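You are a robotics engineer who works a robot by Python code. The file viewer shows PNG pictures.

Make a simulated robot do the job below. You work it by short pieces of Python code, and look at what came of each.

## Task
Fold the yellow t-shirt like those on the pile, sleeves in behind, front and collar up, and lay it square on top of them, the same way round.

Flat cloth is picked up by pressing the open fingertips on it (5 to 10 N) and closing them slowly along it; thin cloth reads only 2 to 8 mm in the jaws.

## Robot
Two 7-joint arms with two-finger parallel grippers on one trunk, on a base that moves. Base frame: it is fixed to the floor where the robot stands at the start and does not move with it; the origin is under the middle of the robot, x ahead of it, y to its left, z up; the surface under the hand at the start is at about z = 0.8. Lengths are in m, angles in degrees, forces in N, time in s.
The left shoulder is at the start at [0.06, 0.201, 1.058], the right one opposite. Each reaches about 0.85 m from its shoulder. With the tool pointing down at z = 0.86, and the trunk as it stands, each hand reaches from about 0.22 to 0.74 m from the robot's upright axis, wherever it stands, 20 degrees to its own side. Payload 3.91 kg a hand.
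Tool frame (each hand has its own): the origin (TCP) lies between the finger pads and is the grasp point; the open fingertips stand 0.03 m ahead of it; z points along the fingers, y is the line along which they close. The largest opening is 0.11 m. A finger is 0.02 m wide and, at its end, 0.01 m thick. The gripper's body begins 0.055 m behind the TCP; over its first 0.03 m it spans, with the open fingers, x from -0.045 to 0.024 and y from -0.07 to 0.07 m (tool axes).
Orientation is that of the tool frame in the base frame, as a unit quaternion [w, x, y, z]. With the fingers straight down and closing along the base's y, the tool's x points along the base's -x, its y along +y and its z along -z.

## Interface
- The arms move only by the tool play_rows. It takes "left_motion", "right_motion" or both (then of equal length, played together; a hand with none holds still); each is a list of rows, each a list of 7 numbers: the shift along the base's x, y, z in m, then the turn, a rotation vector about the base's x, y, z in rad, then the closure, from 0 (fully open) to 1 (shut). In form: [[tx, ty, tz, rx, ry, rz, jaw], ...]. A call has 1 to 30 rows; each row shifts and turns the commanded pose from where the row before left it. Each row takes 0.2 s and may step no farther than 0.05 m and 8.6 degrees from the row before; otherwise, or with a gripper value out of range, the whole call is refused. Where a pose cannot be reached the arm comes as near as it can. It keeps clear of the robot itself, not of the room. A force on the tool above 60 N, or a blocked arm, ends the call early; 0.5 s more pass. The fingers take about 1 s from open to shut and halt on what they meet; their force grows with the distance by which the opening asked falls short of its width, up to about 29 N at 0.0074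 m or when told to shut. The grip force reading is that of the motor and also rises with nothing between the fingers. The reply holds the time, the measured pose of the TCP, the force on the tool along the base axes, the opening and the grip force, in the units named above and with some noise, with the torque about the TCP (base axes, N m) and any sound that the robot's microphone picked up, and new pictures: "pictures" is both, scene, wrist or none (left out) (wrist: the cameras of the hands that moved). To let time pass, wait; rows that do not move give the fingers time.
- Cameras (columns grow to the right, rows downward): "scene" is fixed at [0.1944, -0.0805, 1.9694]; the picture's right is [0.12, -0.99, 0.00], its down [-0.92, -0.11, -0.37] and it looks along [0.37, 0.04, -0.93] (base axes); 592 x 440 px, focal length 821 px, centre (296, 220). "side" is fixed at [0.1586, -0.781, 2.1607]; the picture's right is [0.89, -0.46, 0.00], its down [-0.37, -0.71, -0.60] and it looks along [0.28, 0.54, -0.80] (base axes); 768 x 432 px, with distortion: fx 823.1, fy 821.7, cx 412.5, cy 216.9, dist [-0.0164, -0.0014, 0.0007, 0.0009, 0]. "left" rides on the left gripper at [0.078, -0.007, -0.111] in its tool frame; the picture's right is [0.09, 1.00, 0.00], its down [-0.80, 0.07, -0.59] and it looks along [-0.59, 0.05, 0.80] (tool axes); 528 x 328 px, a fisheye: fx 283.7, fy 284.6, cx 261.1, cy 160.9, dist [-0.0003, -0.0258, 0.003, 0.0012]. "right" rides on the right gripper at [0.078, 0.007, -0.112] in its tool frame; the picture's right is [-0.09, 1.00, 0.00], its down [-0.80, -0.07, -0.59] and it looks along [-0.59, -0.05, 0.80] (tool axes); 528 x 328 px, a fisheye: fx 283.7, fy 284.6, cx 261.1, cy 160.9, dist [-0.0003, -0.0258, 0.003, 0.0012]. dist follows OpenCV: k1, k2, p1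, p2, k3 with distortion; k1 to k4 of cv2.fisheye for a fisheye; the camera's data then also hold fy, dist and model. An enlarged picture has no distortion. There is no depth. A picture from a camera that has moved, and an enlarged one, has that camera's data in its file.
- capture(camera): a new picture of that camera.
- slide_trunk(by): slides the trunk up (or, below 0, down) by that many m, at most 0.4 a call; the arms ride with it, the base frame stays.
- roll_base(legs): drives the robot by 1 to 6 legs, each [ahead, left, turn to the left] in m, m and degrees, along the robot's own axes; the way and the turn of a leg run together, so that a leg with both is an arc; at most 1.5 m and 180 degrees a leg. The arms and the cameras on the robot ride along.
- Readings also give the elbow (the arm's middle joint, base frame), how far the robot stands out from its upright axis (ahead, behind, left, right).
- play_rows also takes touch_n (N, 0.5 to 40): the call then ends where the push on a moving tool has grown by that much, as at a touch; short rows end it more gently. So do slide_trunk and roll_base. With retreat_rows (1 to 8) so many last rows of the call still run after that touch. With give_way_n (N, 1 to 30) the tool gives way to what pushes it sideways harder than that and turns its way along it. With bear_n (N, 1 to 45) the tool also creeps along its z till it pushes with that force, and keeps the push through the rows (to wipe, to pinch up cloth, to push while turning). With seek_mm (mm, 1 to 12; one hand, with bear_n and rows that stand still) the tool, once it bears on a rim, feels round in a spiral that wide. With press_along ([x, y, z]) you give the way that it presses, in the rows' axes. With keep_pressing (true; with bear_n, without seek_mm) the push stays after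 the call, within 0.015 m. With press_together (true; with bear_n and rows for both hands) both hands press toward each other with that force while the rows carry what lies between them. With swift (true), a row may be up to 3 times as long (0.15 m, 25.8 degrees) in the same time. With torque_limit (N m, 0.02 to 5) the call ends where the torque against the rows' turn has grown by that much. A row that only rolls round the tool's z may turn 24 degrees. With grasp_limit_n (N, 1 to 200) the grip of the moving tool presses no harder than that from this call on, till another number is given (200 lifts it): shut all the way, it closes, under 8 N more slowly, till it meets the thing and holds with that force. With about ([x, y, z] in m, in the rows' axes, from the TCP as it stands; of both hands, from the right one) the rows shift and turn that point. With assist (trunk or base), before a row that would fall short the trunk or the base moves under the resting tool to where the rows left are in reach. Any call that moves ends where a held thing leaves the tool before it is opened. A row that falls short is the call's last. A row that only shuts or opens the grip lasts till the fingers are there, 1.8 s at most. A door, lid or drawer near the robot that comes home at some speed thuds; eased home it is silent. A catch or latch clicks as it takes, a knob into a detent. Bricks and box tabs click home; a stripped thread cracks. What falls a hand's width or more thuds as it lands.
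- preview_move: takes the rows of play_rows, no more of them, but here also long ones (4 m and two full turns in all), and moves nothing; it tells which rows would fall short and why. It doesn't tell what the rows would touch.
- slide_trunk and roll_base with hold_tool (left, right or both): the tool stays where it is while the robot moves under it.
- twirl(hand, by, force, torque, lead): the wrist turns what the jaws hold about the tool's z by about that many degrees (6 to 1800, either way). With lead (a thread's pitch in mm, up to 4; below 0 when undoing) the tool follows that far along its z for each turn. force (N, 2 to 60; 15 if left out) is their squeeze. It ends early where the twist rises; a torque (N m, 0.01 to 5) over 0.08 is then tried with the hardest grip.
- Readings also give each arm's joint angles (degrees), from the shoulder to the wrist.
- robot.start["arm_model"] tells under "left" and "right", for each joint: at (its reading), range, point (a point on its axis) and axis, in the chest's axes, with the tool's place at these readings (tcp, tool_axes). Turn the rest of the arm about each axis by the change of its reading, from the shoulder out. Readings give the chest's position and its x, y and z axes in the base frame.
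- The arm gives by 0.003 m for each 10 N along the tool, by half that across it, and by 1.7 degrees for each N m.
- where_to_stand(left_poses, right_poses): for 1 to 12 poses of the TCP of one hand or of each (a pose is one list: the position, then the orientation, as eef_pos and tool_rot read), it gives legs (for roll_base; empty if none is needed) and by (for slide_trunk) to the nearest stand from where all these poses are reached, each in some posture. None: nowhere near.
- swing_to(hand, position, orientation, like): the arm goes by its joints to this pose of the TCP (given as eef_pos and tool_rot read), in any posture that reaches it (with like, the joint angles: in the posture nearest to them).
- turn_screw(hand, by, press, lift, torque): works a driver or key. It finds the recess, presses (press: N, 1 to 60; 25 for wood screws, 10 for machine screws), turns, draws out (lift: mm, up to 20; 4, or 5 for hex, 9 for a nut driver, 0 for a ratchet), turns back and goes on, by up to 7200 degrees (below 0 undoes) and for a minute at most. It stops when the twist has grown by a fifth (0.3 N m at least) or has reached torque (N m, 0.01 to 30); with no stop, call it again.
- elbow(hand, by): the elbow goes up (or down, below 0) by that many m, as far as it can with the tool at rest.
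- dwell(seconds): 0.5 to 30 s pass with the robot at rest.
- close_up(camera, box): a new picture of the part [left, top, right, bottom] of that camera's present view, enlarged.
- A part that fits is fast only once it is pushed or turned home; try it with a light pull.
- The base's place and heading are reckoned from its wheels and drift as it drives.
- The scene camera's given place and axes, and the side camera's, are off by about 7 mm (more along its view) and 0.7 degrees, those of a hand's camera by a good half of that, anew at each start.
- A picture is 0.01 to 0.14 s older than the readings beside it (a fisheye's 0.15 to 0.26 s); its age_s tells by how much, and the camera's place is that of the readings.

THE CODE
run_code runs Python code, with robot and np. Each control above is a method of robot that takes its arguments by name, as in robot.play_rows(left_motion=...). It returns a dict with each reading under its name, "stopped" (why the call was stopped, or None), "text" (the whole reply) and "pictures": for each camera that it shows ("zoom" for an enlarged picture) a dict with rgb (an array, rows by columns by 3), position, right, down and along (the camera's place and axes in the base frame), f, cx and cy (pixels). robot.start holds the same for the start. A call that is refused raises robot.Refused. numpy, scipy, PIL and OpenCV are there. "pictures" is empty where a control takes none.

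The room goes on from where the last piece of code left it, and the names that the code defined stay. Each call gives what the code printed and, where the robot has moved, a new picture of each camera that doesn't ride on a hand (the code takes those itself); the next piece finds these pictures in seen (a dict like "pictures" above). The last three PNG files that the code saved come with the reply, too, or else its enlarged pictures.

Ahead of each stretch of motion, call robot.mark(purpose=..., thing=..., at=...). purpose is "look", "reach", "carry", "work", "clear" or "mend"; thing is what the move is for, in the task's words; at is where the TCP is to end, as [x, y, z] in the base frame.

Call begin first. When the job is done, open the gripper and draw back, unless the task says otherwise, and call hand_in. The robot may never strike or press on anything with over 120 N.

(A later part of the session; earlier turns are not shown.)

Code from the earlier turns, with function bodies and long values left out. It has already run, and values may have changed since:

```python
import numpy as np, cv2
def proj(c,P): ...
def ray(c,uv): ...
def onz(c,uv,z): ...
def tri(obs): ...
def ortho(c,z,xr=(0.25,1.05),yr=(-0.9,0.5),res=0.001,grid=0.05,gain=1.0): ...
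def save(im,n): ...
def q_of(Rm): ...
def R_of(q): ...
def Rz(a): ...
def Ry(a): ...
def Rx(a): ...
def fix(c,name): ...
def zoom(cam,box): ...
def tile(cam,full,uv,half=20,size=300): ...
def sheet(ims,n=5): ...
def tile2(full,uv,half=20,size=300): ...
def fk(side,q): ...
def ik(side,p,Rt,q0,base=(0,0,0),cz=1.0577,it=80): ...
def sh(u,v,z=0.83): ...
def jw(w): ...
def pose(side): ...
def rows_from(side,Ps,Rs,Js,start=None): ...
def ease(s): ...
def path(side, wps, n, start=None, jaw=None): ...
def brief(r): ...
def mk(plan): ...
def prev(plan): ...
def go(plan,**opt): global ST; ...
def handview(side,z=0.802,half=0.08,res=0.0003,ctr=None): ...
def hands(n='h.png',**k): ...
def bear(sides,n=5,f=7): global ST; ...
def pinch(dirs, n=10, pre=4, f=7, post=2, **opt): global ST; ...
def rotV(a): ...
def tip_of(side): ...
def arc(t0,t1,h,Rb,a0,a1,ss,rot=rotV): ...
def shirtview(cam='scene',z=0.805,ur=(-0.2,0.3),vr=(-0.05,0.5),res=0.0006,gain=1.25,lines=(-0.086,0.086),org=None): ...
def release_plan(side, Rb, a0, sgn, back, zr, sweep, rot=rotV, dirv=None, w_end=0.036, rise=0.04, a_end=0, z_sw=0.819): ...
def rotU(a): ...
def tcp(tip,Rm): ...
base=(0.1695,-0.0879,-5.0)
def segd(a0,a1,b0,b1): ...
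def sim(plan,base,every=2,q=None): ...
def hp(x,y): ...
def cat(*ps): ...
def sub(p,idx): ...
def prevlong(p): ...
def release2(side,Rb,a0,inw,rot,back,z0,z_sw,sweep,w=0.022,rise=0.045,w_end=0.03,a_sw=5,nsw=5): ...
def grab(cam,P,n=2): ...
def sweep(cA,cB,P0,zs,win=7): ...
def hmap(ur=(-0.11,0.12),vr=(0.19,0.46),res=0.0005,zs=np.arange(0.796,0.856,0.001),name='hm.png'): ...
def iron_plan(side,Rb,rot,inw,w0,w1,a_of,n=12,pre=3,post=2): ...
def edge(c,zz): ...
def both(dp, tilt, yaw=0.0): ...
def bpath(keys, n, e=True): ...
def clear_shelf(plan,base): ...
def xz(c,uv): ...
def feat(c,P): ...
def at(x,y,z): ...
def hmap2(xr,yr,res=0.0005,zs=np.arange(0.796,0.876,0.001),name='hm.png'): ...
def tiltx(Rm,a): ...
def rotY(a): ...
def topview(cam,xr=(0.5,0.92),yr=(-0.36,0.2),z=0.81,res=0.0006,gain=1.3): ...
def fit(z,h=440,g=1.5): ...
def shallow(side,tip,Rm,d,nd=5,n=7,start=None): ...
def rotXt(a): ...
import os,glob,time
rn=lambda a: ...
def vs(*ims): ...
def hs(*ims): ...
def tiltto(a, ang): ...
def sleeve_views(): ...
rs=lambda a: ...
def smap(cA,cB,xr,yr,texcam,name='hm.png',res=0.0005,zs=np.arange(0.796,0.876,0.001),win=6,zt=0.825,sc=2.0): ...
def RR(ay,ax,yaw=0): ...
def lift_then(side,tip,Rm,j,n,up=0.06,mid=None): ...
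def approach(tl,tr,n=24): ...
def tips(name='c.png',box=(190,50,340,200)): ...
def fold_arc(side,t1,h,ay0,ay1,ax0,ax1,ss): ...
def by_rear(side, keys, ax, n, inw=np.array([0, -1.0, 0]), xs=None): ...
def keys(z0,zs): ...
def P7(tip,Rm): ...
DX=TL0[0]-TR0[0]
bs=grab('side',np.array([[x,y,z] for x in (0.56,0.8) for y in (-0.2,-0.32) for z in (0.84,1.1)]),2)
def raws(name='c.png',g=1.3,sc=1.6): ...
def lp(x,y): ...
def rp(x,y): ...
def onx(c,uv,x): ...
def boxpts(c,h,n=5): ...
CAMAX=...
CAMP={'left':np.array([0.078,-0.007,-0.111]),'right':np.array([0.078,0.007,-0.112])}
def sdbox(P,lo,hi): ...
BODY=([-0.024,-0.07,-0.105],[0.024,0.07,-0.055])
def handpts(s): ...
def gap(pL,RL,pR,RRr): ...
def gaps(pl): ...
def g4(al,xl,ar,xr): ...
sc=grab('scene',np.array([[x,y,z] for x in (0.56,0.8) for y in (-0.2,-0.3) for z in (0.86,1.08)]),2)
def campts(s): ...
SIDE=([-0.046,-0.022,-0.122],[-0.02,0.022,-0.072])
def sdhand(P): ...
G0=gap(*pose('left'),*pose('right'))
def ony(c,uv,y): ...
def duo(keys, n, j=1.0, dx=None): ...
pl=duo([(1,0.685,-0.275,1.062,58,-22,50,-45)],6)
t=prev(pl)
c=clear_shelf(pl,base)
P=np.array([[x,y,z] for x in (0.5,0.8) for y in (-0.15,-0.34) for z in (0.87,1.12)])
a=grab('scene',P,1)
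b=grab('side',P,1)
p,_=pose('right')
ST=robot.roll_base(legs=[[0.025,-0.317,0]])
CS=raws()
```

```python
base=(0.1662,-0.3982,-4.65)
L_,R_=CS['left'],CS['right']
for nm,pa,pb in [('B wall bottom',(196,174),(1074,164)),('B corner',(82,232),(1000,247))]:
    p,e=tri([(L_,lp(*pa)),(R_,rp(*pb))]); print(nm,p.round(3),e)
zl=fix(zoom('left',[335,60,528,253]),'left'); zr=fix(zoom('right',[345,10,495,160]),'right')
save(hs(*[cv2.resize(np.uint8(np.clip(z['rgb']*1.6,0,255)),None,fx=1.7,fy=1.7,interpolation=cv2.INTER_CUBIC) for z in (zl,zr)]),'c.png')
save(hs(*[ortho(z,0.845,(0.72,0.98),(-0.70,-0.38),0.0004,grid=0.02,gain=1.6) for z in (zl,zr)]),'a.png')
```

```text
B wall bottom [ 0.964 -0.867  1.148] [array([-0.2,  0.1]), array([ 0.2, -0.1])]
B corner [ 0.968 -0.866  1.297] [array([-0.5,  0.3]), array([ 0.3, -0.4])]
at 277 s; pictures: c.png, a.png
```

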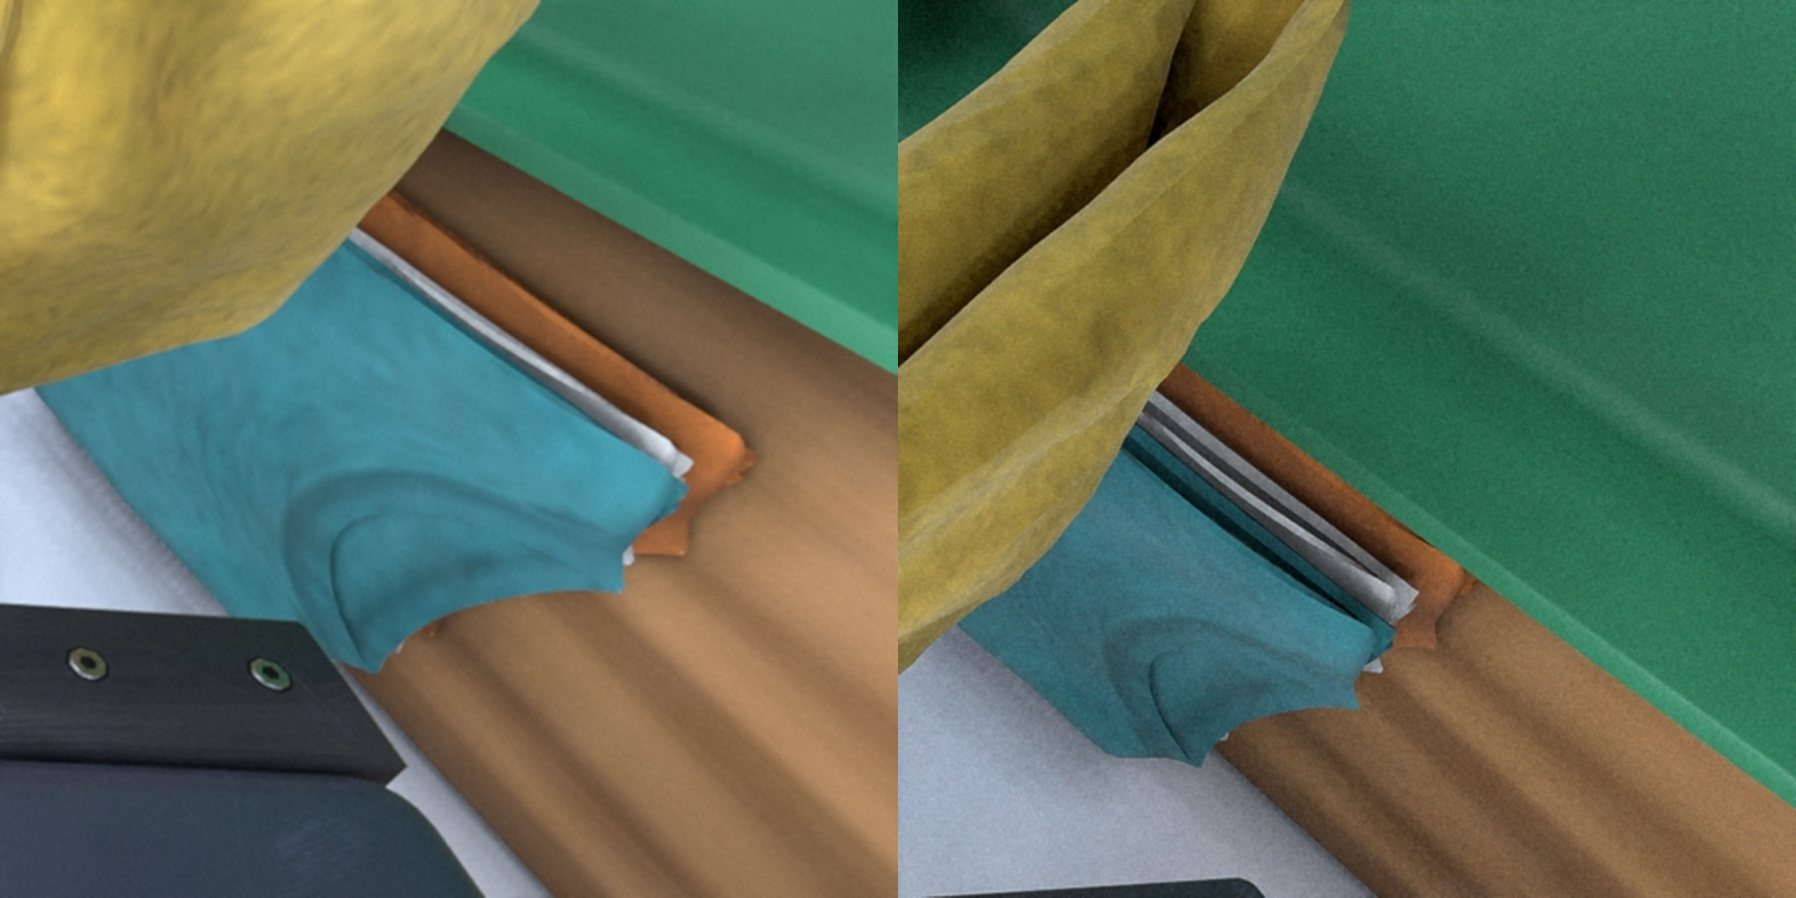

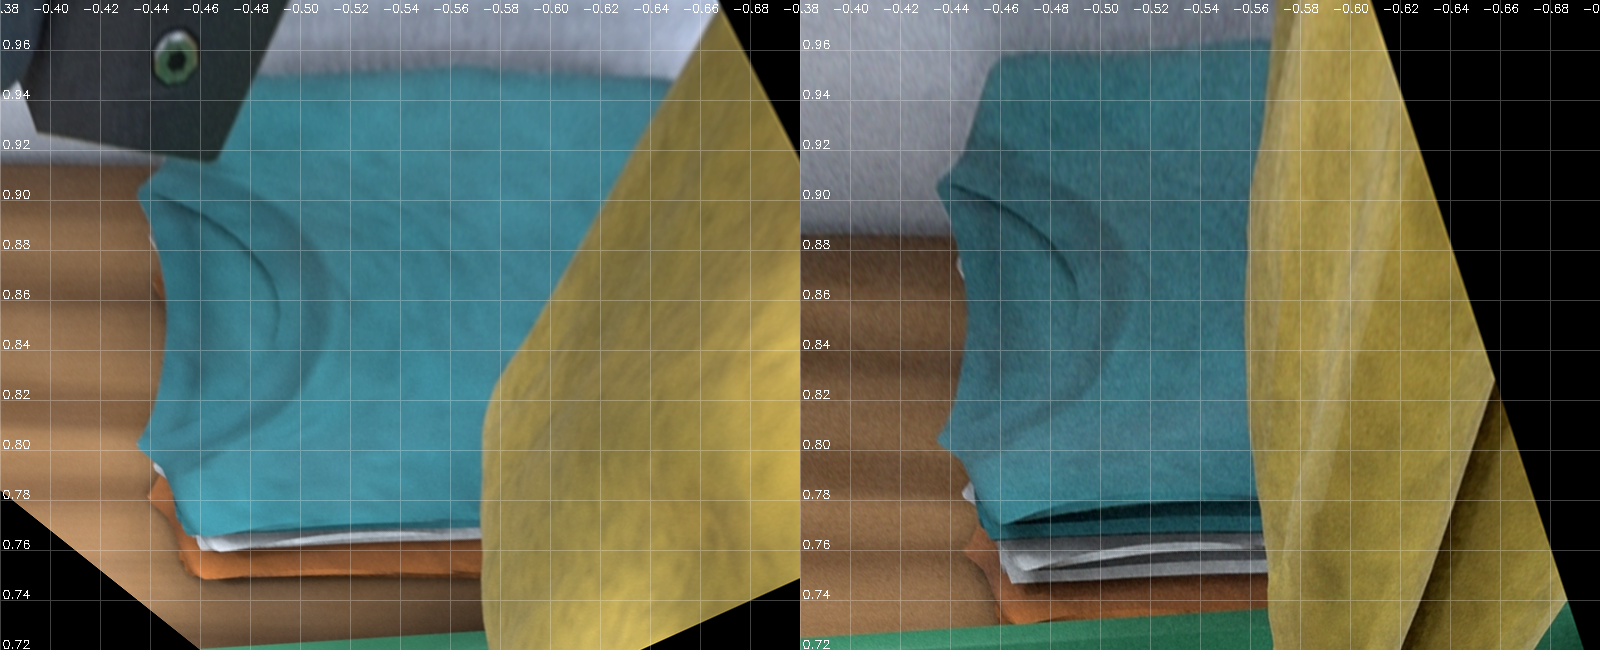

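```python
p1=duo([(0.5,0.768,-0.622,1.060,61,-25,52,-46.5),(1,0.846,-0.652,1.054,64,-28,54,-48.5)],12)
t=prev(p1); q=sim(p1,base,3); c=clear_shelf(p1,base); print(np.round(gaps(p1)-G0,3))
def after(pl): return {s:(pl[s][0][-1],pl[s][1][-1]) for s in pl}
def duo2(keys,n,st,j=1.0):
    out={}
    for s,sg,c in (('left',1,4),('right',-1,6)):
        out[s]=path(s,[(k[0],tcp([k[1]+sg*DX/2,k[2],k[3]],RR(k[c],k[c+1])),RR(k[c],k[c+1]),j) for k in keys],n,start=st[s])
    return out
LAY=[(0.12,0.847,-0.650,1.030,64,-27.5,54,-48),(0.3,0.849,-0.618,1.012,62,-25,52,-46),(0.55,0.852,-0.563,0.972,56,-21,46,-43.5),(0.8,0.854,-0.517,0.920,50,-18.5,40,-40.5),(1,0.855,-0.494,0.881,45,-17.5,36,-39.5)]
p2=duo2(LAY,18,after(p1)); pa=cat(p1,p2); t=prev(pa); q=sim(p2,base,3,q=q); print(np.round(gaps(p2)-G0,3))
```

```text
preview: every row is in reach
0 gap 0.143 ('l', [-6.0, 47.0, 30.0, 85.0, -2.0, 12.0, 33.0], 'e 0.000', 'elb', [0.49, -0.17, 1.28], 'wr', [0.66, -0.41, 1.17]) ('r', [-90.0, 46.0, -68.0, 122.0, -69.0, 32.0, 61.0], 'e 0.000', 'elb', [0.22, -0.46, 1.36], 'wr', [0.47, -0.46, 1.17])
3 gap 0.143 ('l', [-7.0, 54.0, 30.0, 74.0, -2.0, 15.0, 32.0], 'e 0.000', 'elb', [0.51, -0.19, 1.26], 'wr', [0.7, -0.42, 1.17]) ('r', [-82.0, 49.0, -68.0, 117.0, -73.0, 27.0, 61.0], 'e 0.000', 'elb', [0.26, -0.44, 1.35], 'wr', [0.51, -0.48, 1.16])
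6 gap 0.141 ('l', [-9.0, 62.0, 30.0, 59.0, -3.0, 19.0, 30.0], 'e 0.000', 'elb', [0.54, -0.22, 1.22], 'wr', [0.74, -0.44, 1.16]) ('r', [-72.0, 54.0, -68.0, 110.0, -76.0, 21.0, 63.0], 'e 0.000', 'elb', [0.31, -0.44, 1.33], 'wr', [0.55, -0.5, 1.16])
9 gap 0.139 ('l', [-12.0, 71.0, 31.0, 43.0, -3.0, 24.0, 28.0], 'e 0.000', 'elb', [0.55, -0.25, 1.18], 'wr', [0.78, -0.46, 1.15]) ('r', [-64.0, 58.0, -68.0, 103.0, -78.0, 17.0, 64.0], 'e 0.000', 'elb', [0.35, -0.43, 1.32], 'wr', [0.59, -0.52, 1.15])
11 gap 0.138 ('l', [-14.0, 75.0, 31.0, 35.0, -3.0, 27.0, 28.0], 'e 0.000', 'elb', [0.55, -0.27, 1.17], 'wr', [0.8, -0.47, 1.14]) ('r', [-62.0, 59.0, -67.0, 100.0, -79.0, 16.0, 64.0], 'e 0.000', 'elb', [0.36, -0.44, 1.31], 'wr', [0.61, -0.53, 1.15])
link axes to shelf: 0.098
[0.007 0.007 0.008 0.008 0.008 0.009 0.009 0.009 0.009 0.01  0.01  0.01 ]
preview: every row is in reach
0 gap 0.138 ('l', [-13.0, 75.0, 31.0, 35.0, -3.0, 27.0, 27.0], 'e 0.000', 'elb', [0.55, -0.27, 1.16], 'wr', [0.8, -0.47, 1.14]) ('r', [-61.0, 60.0, -68.0, 100.0, -79.0, 16.0, 66.0], 'e 0.000', 'elb', [0.36, -0.43, 1.3], 'wr', [0.61, -0.53, 1.14])
3 gap 0.139 ('l', [-11.0, 77.0, 33.0, 36.0, -3.0, 27.0, 24.0], 'e 0.000', 'elb', [0.56, -0.26, 1.15], 'wr', [0.8, -0.46, 1.12]) ('r', [-61.0, 64.0, -67.0, 100.0, -79.0, 16.0, 69.0], 'e 0.000', 'elb', [0.37, -0.42, 1.29], 'wr', [0.61, -0.52, 1.12])
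6 gap 0.143 ('l', [-7.0, 76.0, 34.0, 38.0, -3.0, 32.0, 20.0], 'e 0.000', 'elb', [0.56, -0.24, 1.15], 'wr', [0.81, -0.42, 1.11]) ('r', [-59.0, 62.0, -57.0, 96.0, -69.0, 24.0, 61.0], 'e 0.000', 'elb', [0.38, -0.43, 1.29], 'wr', [0.62, -0.48, 1.11])
9 gap 0.147 ('l', [-2.0, 76.0, 34.0, 38.0, -5.0, 38.0, 16.0], 'e 0.000', 'elb', [0.57, -0.21, 1.14], 'wr', [0.83, -0.38, 1.09]) ('r', [-57.0, 65.0, -49.0, 91.0, -62.0, 29.0, 59.0], 'e 0.000', 'elb', [0.39, -0.43, 1.28], 'wr', [0.63, -0.44, 1.09])
12 gap 0.148 ('l', [1.0, 77.0, 32.0, 38.0, -6.0, 42.0, 13.0], 'e 0.000', 'elb', [0.57, -0.2, 1.13], 'wr', [0.84, -0.35, 1.07]) ('r', [-55.0, 68.0, -43.0, 86.0, -56.0, 32.0, 60.0], 'e 0.000', 'elb', [0.4, -0.42, 1.26], 'wr', [0.64, -0.4, 1.06])
15 gap 0.146 ('l', [2.0, 78.0, 30.0, 37.0, -8.0, 44.0, 12.0], 'e 0.000', 'elb', [0.57, -0.2, 1.12], 'wr', [0.84, -0.34, 1.05]) ('r', [-54.0, 72.0, -41.0, 83.0, -54.0, 32.0, 62.0], 'e 0.000', 'elb', [0.41, -0.41, 1.25], 'wr', [0.64, -0.39, 1.04])
17 gap 0.144 ('l', [2.0, 79.0, 29.0, 36.0, -8.0, 44.0, 12.0], 'e 0.000', 'elb', [0.57, -0.2, 1.11], 'wr', [0.84, -0.34, 1.04]) ('r', [-53.0, 73.0, -40.0, 83.0, -53.0, 32.0, 63.0], 'e 0.000', 'elb', [0.42, -0.41, 1.24], 'wr', [0.65, -0.39, 1.03])
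[0.01  0.01  0.01  0.009 0.009 0.008 0.007 0.007 0.007 0.006 0.007 0.007
 0.008 0.008 0.009 0.009 0.009 0.009]
at 277 s; pictures: scene, side
```

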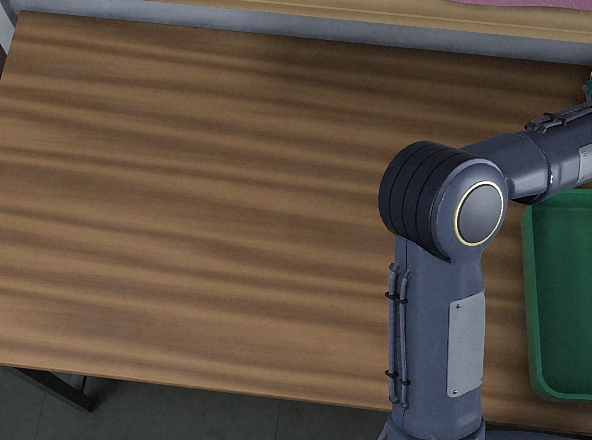

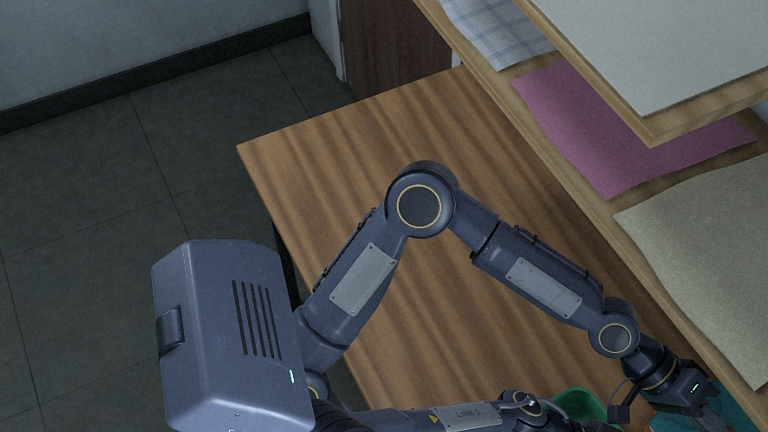

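```python
robot.mark(purpose='carry',thing='folded yellow t-shirt',at=[float(v) for v in p2['right'][0][-1]])
r=go(p1)
time.sleep(0.8)
CS=raws(g=1.6)
print(tip_of('left'),tip_of('right'))
zl=fix(zoom('left',[300,0,528,228]),'left'); zr=fix(zoom('right',[280,0,510,230]),'right')
save(hs(*[cv2.resize(np.uint8(np.clip(z['rgb']*1.6,0,255)),None,fx=1.7,fy=1.7,interpolation=cv2.INTER_CUBIC) for z in (zl,zr)]),'b.png')
save(hs(*[ortho(z,0.862,(0.72,0.98),(-0.74,-0.42),0.0004,grid=0.02,gain=1.6) for z in (CS['left'],CS['right'])]),'a.png')
```

```text
t 280.1 stopped None
left [ 0.8921 -0.626   1.0667] uv 0.1606 -0.3778 z_t [ 0.448 -0.8   -0.4  ] F [0.3, 3.6, 2.9] w 0.0076 g 26.7 q [-13.7, 74.5, 30.7, 34.3, -2.2, 29.6, 26.7] elb [0.552, -0.269, 1.169]
right [ 0.764  -0.6373  1.0642] uv 0.032 -0.3747 z_t [ 0.749 -0.533 -0.394] F [-1.8, -4.1, -4.0] w 0.0068 g 23.5 q [-62.0, 59.0, -67.8, 100.5, -79.3, 15.8, 63.9] elb [0.358, -0.435, 1.31]
  > left joints allow a turn about the tool's z of: [220.0, -160.0]
  > right joints allow a turn about the tool's z of: [240.0, -230.0]
[ 0.90552689 -0.64999348  1.05469867] [ 0.78646111 -0.6532944   1.05238146]
at 281 s; pictures: scene, side, c.png, b.png, a.png
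```

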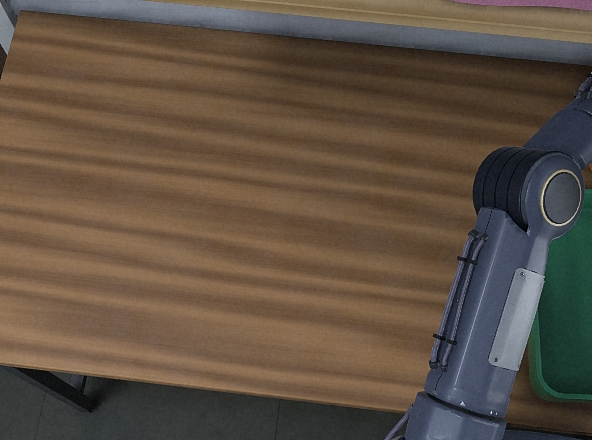

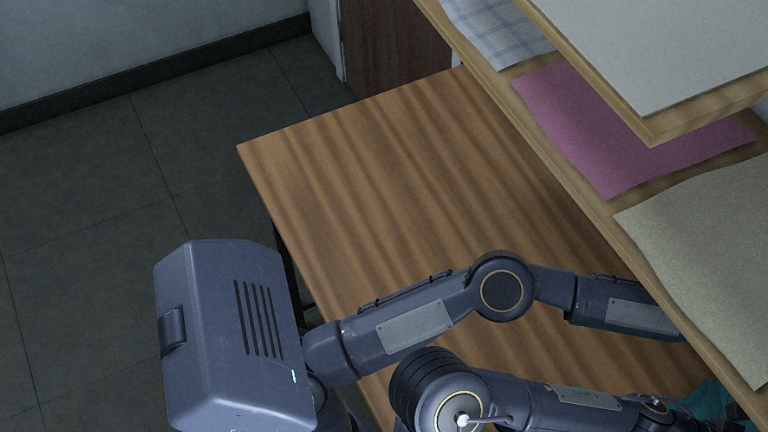

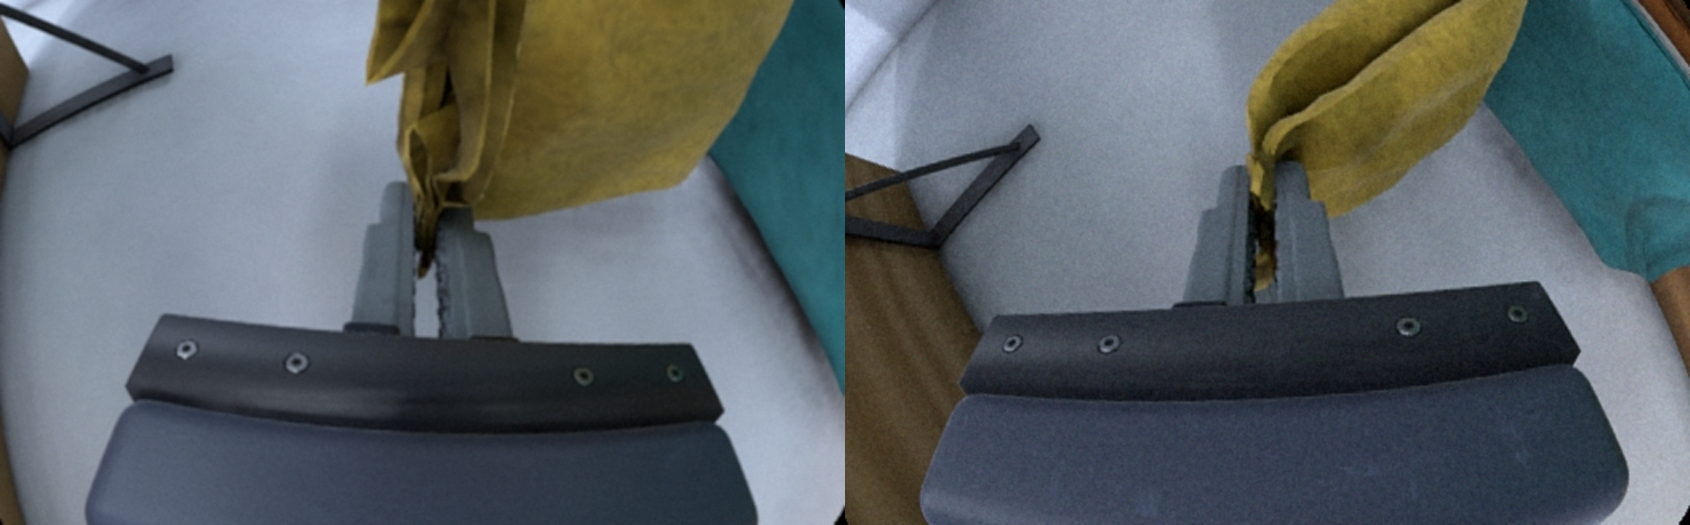

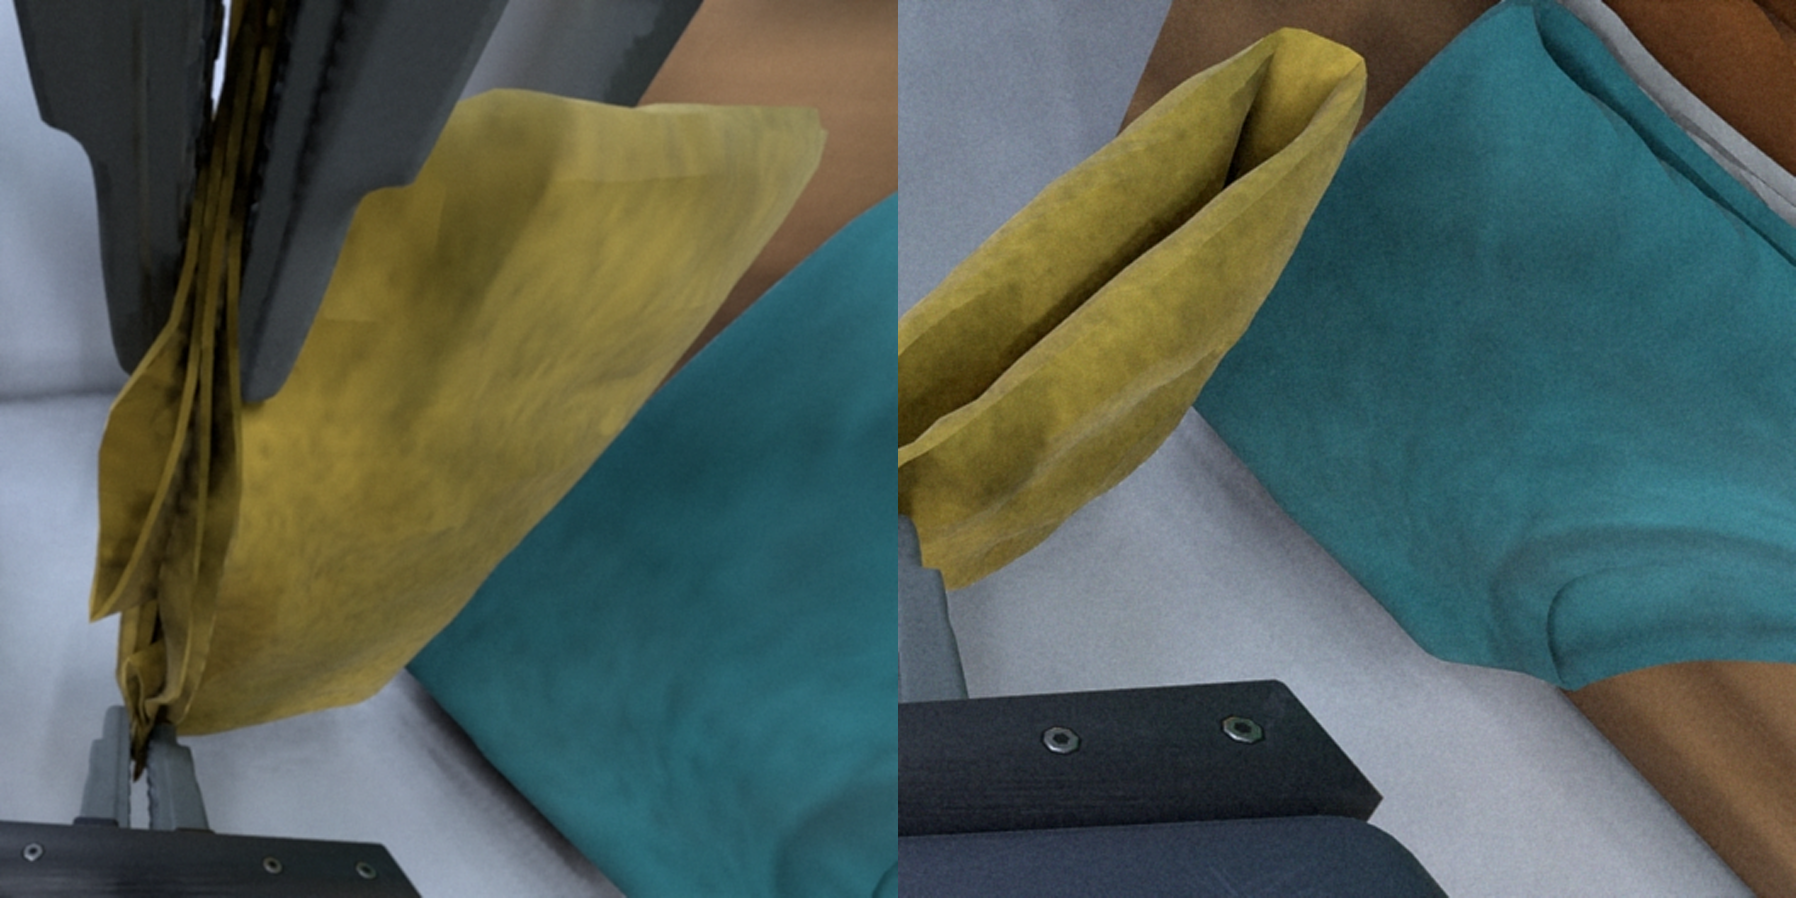

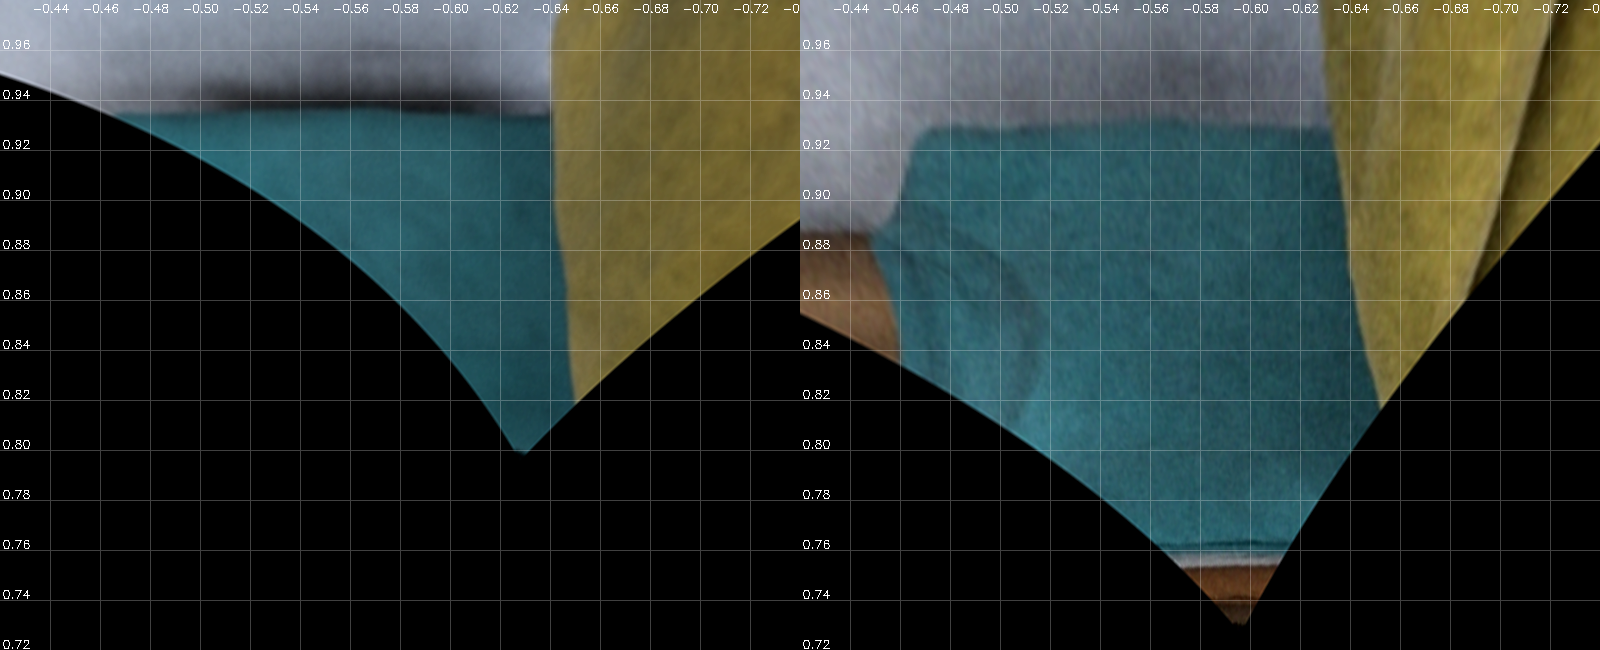

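```python
for s in ('left','right'):
    F=np.array(ST[s+'_contact_force']); T=np.array(ST[s+'_wrist_torque']); p,Q=pose(s)
    r0=np.cross(F,T)/(F@F); u=F/np.linalg.norm(F)
    print(s,F,T,'line in tool frame',[(Q.T@(r0+u*k)).round(3).tolist() for k in (-0.08,-0.04,0,0.04,0.08)])
pL,QL=pose('left'); pR,QR=pose('right')
W=((pL+campts('left')@QL.T)-pR)@QR; print('left camera in right tool frame',W.min(0).round(3),W.max(0).round(3), W[np.argsort(-W[:,0])[:4]].round(3))
def P_(x,y): return np.array([x,y])/1.7
def Q_(x,y): return np.array([x-898,y])/1.7
for nm,pa,pb in [('near bottom',(822,125),(1362,62)),('near bottom b',(815,110),(1355,52)),('far bottom',(378,695),(1228,350))]:
    print(nm,tri([(zl,P_(*pa)),(zr,Q_(*pb))]))
for uv in [(1505,2),(1430,62),(1350,140)]: print('pile end R',[onz(zr,Q_(*uv),z).round(3).tolist() for z in (0.845,0.855)])
for uv in [(895,195),(790,272),(665,385)]: print('pile end L',[onz(zl,P_(*uv),z).round(3).tolist() for z in (0.845,0.855)])
print('far bottom',[onz(zl,P_(378,695),z).round(3).tolist() for z in (0.875,0.885,0.895)])
print('near bottom',[onz(zr,Q_(1355,52),z).round(3).tolist() for z in (0.875,0.885,0.895)])
```

```text
left [0.3 3.6 2.9] [ 0.14  0.38 -0.53] line in tool frame [[0.158, 0.045, -0.009], [0.138, 0.037, -0.043], [0.118, 0.028, -0.077], [0.099, 0.02, -0.11], [0.079, 0.011, -0.144]]
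right [-1.8 -4.1 -4. ] [-0.06 -0.15  0.27] line in tool frame [[-0.054, 0.0, -0.079], [-0.017, 0.006, -0.063], [0.019, 0.012, -0.046], [0.055, 0.017, -0.03], [0.091, 0.023, -0.014]]
left camera in right tool frame [-0.075 -0.006 -0.073] [-0.042  0.023 -0.042] [[-0.042  0.018 -0.065]
 [-0.043  0.012 -0.066]
 [-0.043  0.018 -0.059]
 [-0.044  0.006 -0.066]]
near bottom (array([ 0.76476904, -0.65909843,  0.89054327]), [array([-5.6,  0.8]), array([3.9, 0.6])])
near bottom b (array([ 0.76333216, -0.66178171,  0.89202209]), [array([-4.4,  0.7]), array([3.1, 0.4])])
far bottom (array([ 1.04479627, -0.65893798,  0.74469132]), [array([7.7, 1.8]), array([-11.2,  -0.9])])
pile end R [[0.773, -0.651, 0.845], [0.767, -0.65, 0.855]]
pile end R [[0.79, -0.656, 0.845], [0.783, -0.654, 0.855]]
pile end R [[0.816, -0.659, 0.845], [0.808, -0.657, 0.855]]
pile end L [[0.77, -0.648, 0.845], [0.77, -0.645, 0.855]]
pile end L [[0.783, -0.653, 0.845], [0.783, -0.65, 0.855]]
pile end L [[0.808, -0.656, 0.845], [0.807, -0.652, 0.855]]
far bottom [[0.95, -0.634, 0.875], [0.943, -0.631, 0.885], [0.935, -0.628, 0.895]]
near bottom [[0.777, -0.667, 0.875], [0.769, -0.665, 0.885], [0.762, -0.662, 0.895]]
at 281 s; pictures: none, as the robot has not moved
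```

```python
SIDE=([-0.046,-0.022,-0.122],[-0.02,0.022,-0.055])
G1=gap(*pose('left'),*pose('right')); print('model gap at this touch',G1,'commanded',g4(64,-28,54,-48.5))
LAY=[(0.12,0.847,-0.646,1.027,64,-27,56,-53),(0.3,0.849,-0.616,1.002,62,-24.5,53,-50),(0.55,0.853,-0.563,0.957,56,-21,46,-46),(0.8,0.8565,-0.515,0.909,50,-18.5,39,-42.5),(1,0.858,-0.490,0.880,45,-18,35,-41.5)]
p2=duo(LAY,20); t=prev(p2); c=clear_shelf(p2,base); print(np.round(gaps(p2)-G1,3))
low=[]
for p,Q in zip(*p2['right'][:2]):
    W=p+handpts('right')@Q.T; m=W[:,0]<0.735; low.append(W[m,2].min())
print('right hand over tray, lowest',np.round(low[-5:],3))
assert 'every row' in t and c>0.085 and min(low)>0.868
r=go(p2)
CS=raws(g=1.6); print(tip_of('left'),tip_of('right'))
zl=fix(zoom('left',[160,0,528,200]),'left'); zr=fix(zoom('right',[160,0,528,200]),'right')
zl=fix(zoom('left',[200,0,440,240]),'left'); zr=fix(zoom('right',[200,0,440,240]),'right')
save(hs(*[cv2.resize(np.uint8(np.clip(z['rgb']*1.6,0,255)),None,fx=1.7,fy=1.7,interpolation=cv2.INTER_CUBIC) for z in (zl,zr)]),'b.png')
save(hs(*[ortho(z,0.87,(0.72,0.98),(-0.72,-0.40),0.0004,grid=0.02,gain=1.6) for z in (CS['left'],CS['right'])]),'a.png')
```

```text
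model gap at this touch -0.004098130066188175 commanded -0.0076
preview: every row is in reach
link axes to shelf: 0.145
[0.001 0.002 0.003 0.003 0.004 0.005 0.006 0.007 0.009 0.01  0.011 0.011
 0.012 0.012 0.013 0.012 0.012 0.012 0.012 0.012]
right hand over tray, lowest [0.894 0.889 0.884 0.881 0.879]
t 285.2 stopped None
left [ 0.9082 -0.4713  0.8997] uv 0.1938 -0.2258 z_t [ 0.332 -0.677 -0.657] F [-1.9, -0.7, 0.0] w 0.0076 g 27.1 q [2.4, 77.8, 28.2, 39.7, -6.6, 39.8, 10.7] elb [0.572, -0.192, 1.122]
right [ 0.7779 -0.4754  0.9001] uv 0.0639 -0.2154 z_t [ 0.661 -0.433 -0.613] F [0.3, -0.5, 0.2] w 0.0068 g 23.3 q [-53.8, 72.7, -40.2, 83.9, -57.4, 29.8, 67.8] elb [0.415, -0.41, 1.243]
  > left joints allow a turn about the tool's z of: [200.0, -180.0]
  > right joints allow a turn about the tool's z of: [170.0, -250.0]
[ 0.91816204 -0.49160041  0.87998576] [ 0.79774452 -0.4883803   0.8817232 ]
at 288 s; pictures: scene, side, c.png, b.png, a.png
```

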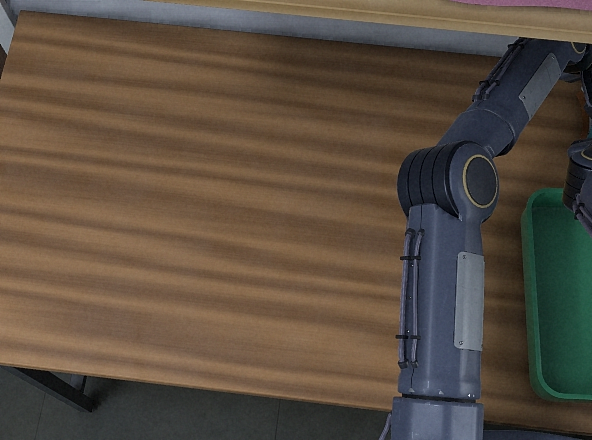

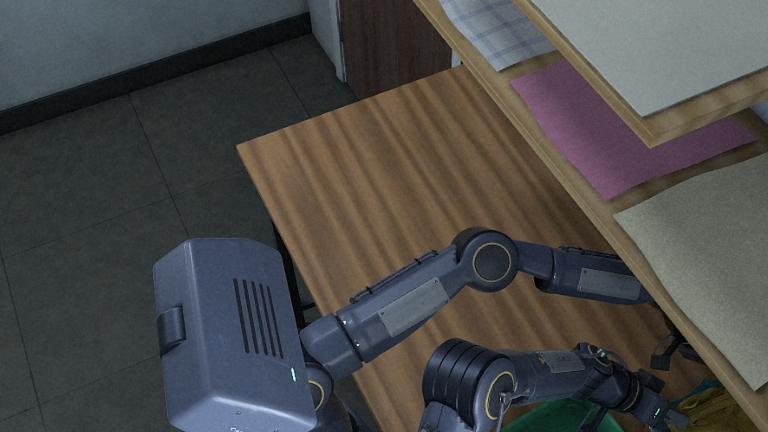

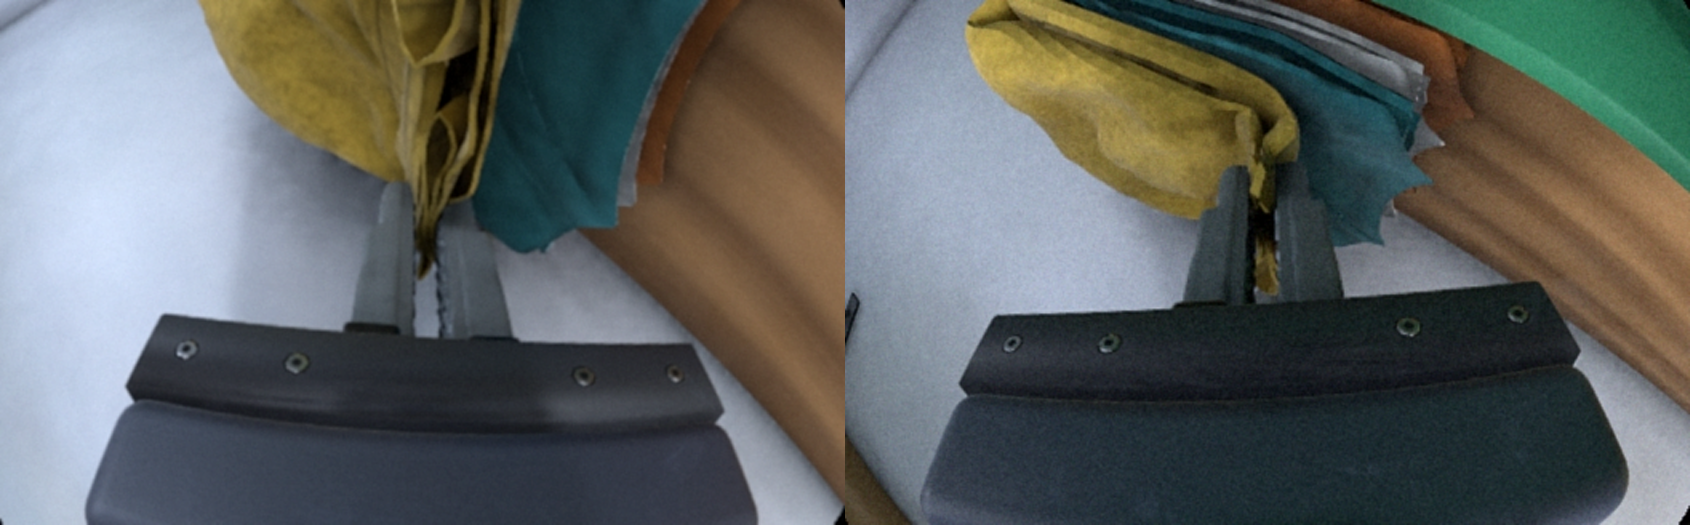

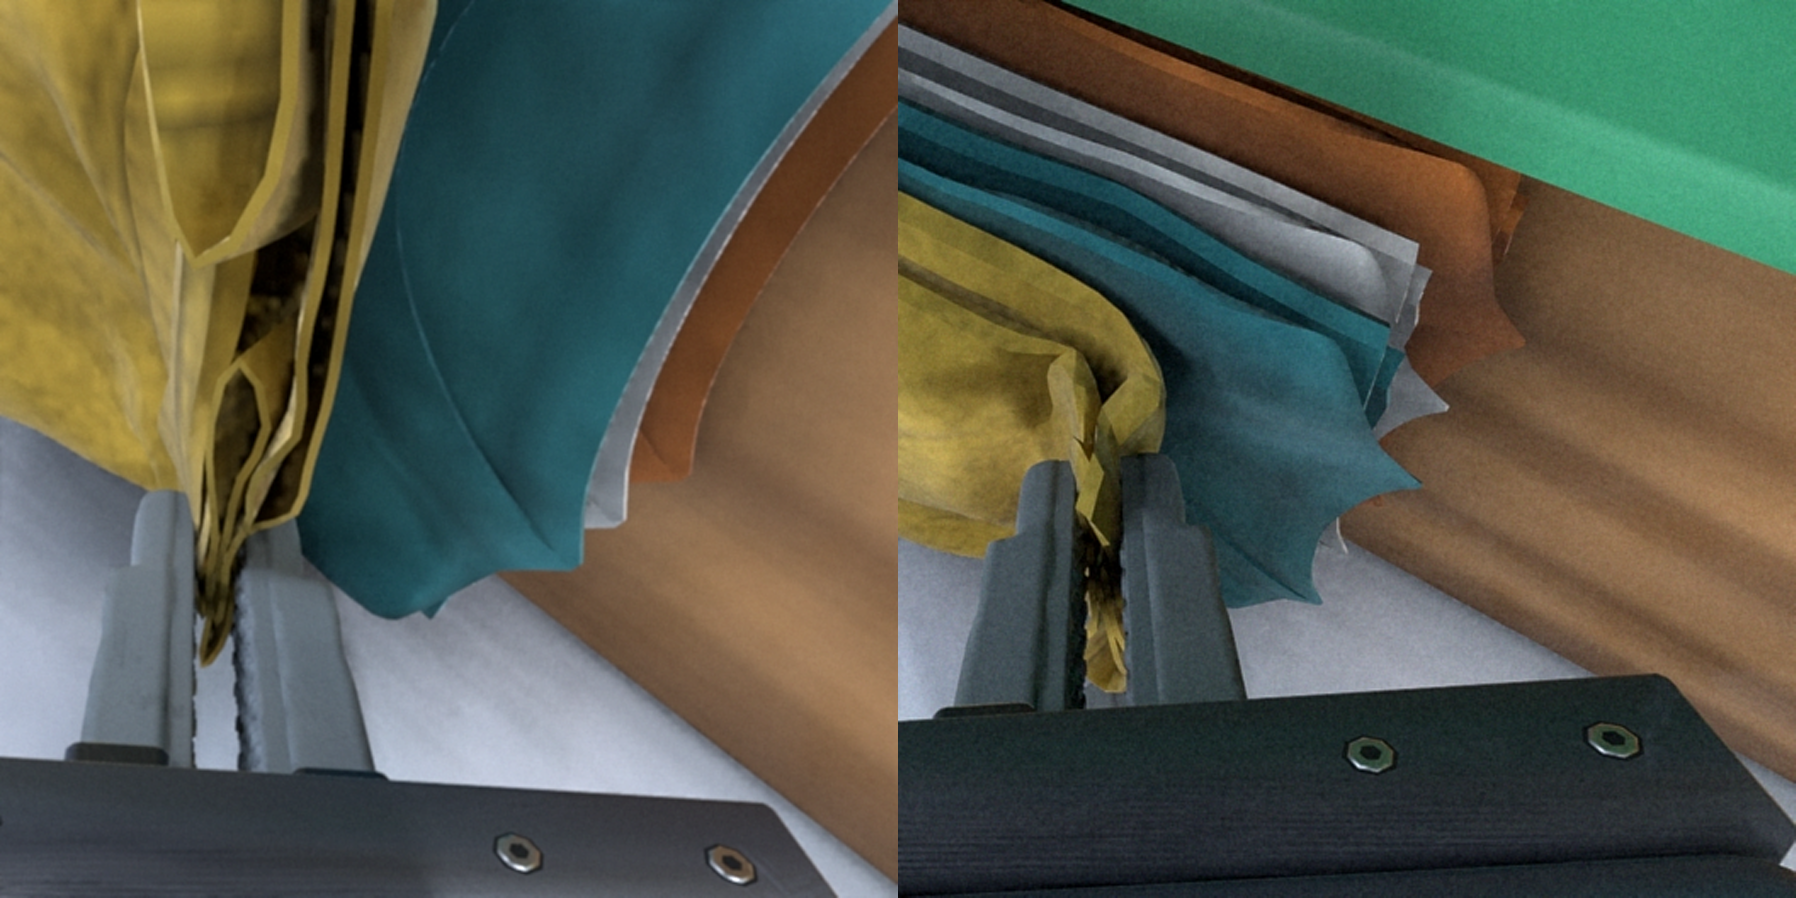

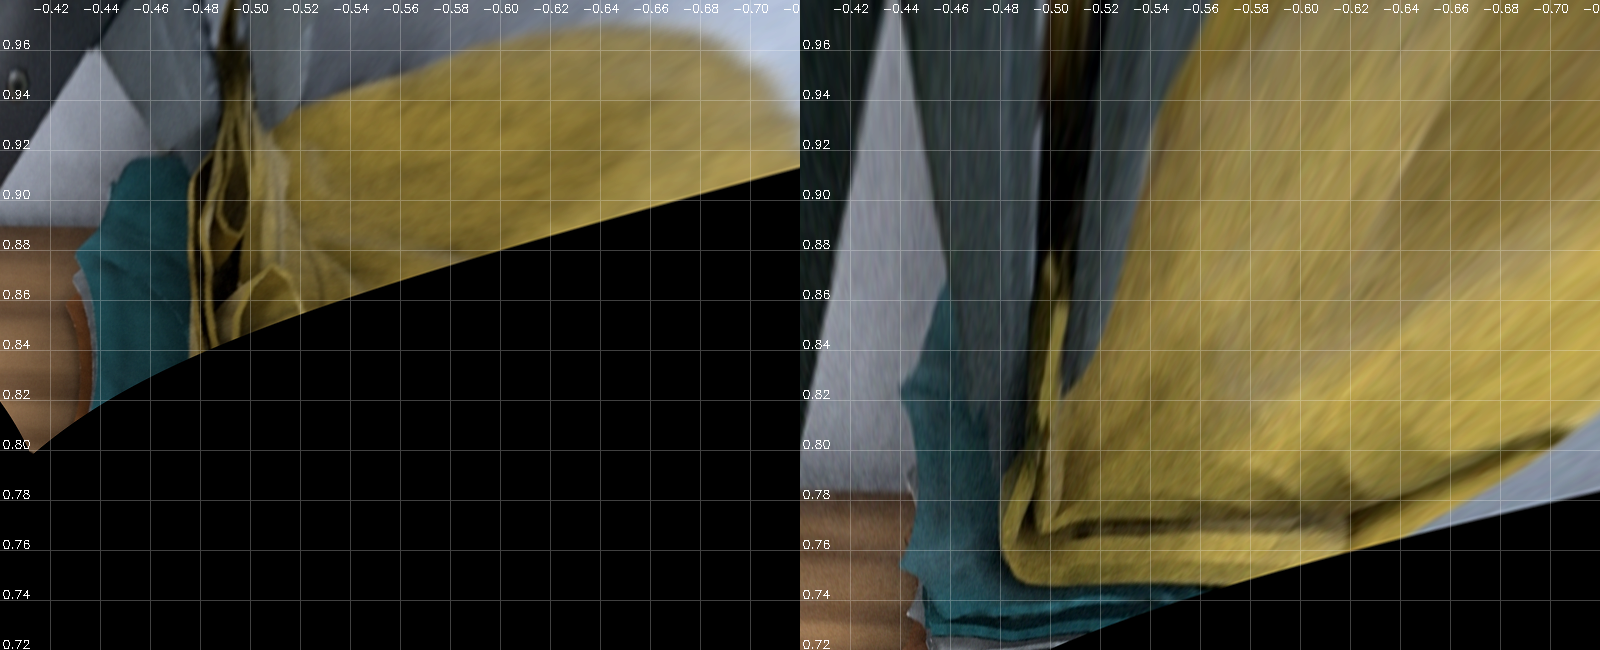

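```python
zl=fix(zoom('left',[60,0,300,60]),'left'); zr=fix(zoom('right',[40,0,280,60]),'right'); zr2=fix(zoom('right',[40,0,170,60]),'right')
print(zl['rgb'].shape,zr['rgb'].shape,zr['f'])
save(hs(*[cv2.resize(np.uint8(np.clip(z['rgb']*1.6,0,255)),None,fx=1.7,fy=1.7,interpolation=cv2.INTER_CUBIC) for z in (zl,zr)]),'b.png')
save(cv2.resize(np.uint8(np.clip(zr2['rgb']*1.6,0,255)),None,fx=2,fy=2,interpolation=cv2.INTER_CUBIC),'c.png')
def grid_on(c,segs,g=1.6,sc=2):
    im=cv2.resize(np.uint8(np.clip(c['rgb']*g,0,255)),None,fx=sc,fy=sc,interpolation=cv2.INTER_CUBIC)
    for (a_,b_,col) in segs:
        P=np.linspace(a_,b_,20); u=proj(c,P)*sc; cv2.polylines(im,[np.int32(u)],False,col,1)
    return im
segs=[([0.768,y,0.845],[0.768,y,0.90],(255,0,0)) for y in (-0.62,-0.64,-0.66,-0.68)]+[([0.768,-0.45,z],[0.768,-0.68,z],(0,0,255)) for z in (0.85,0.87,0.89)]
save(grid_on(zr,segs),'a.png')
```

```text
(528, 528, 3) (528, 528, 3) 409.3
at 293 s; pictures: b.png, c.png, a.png
```

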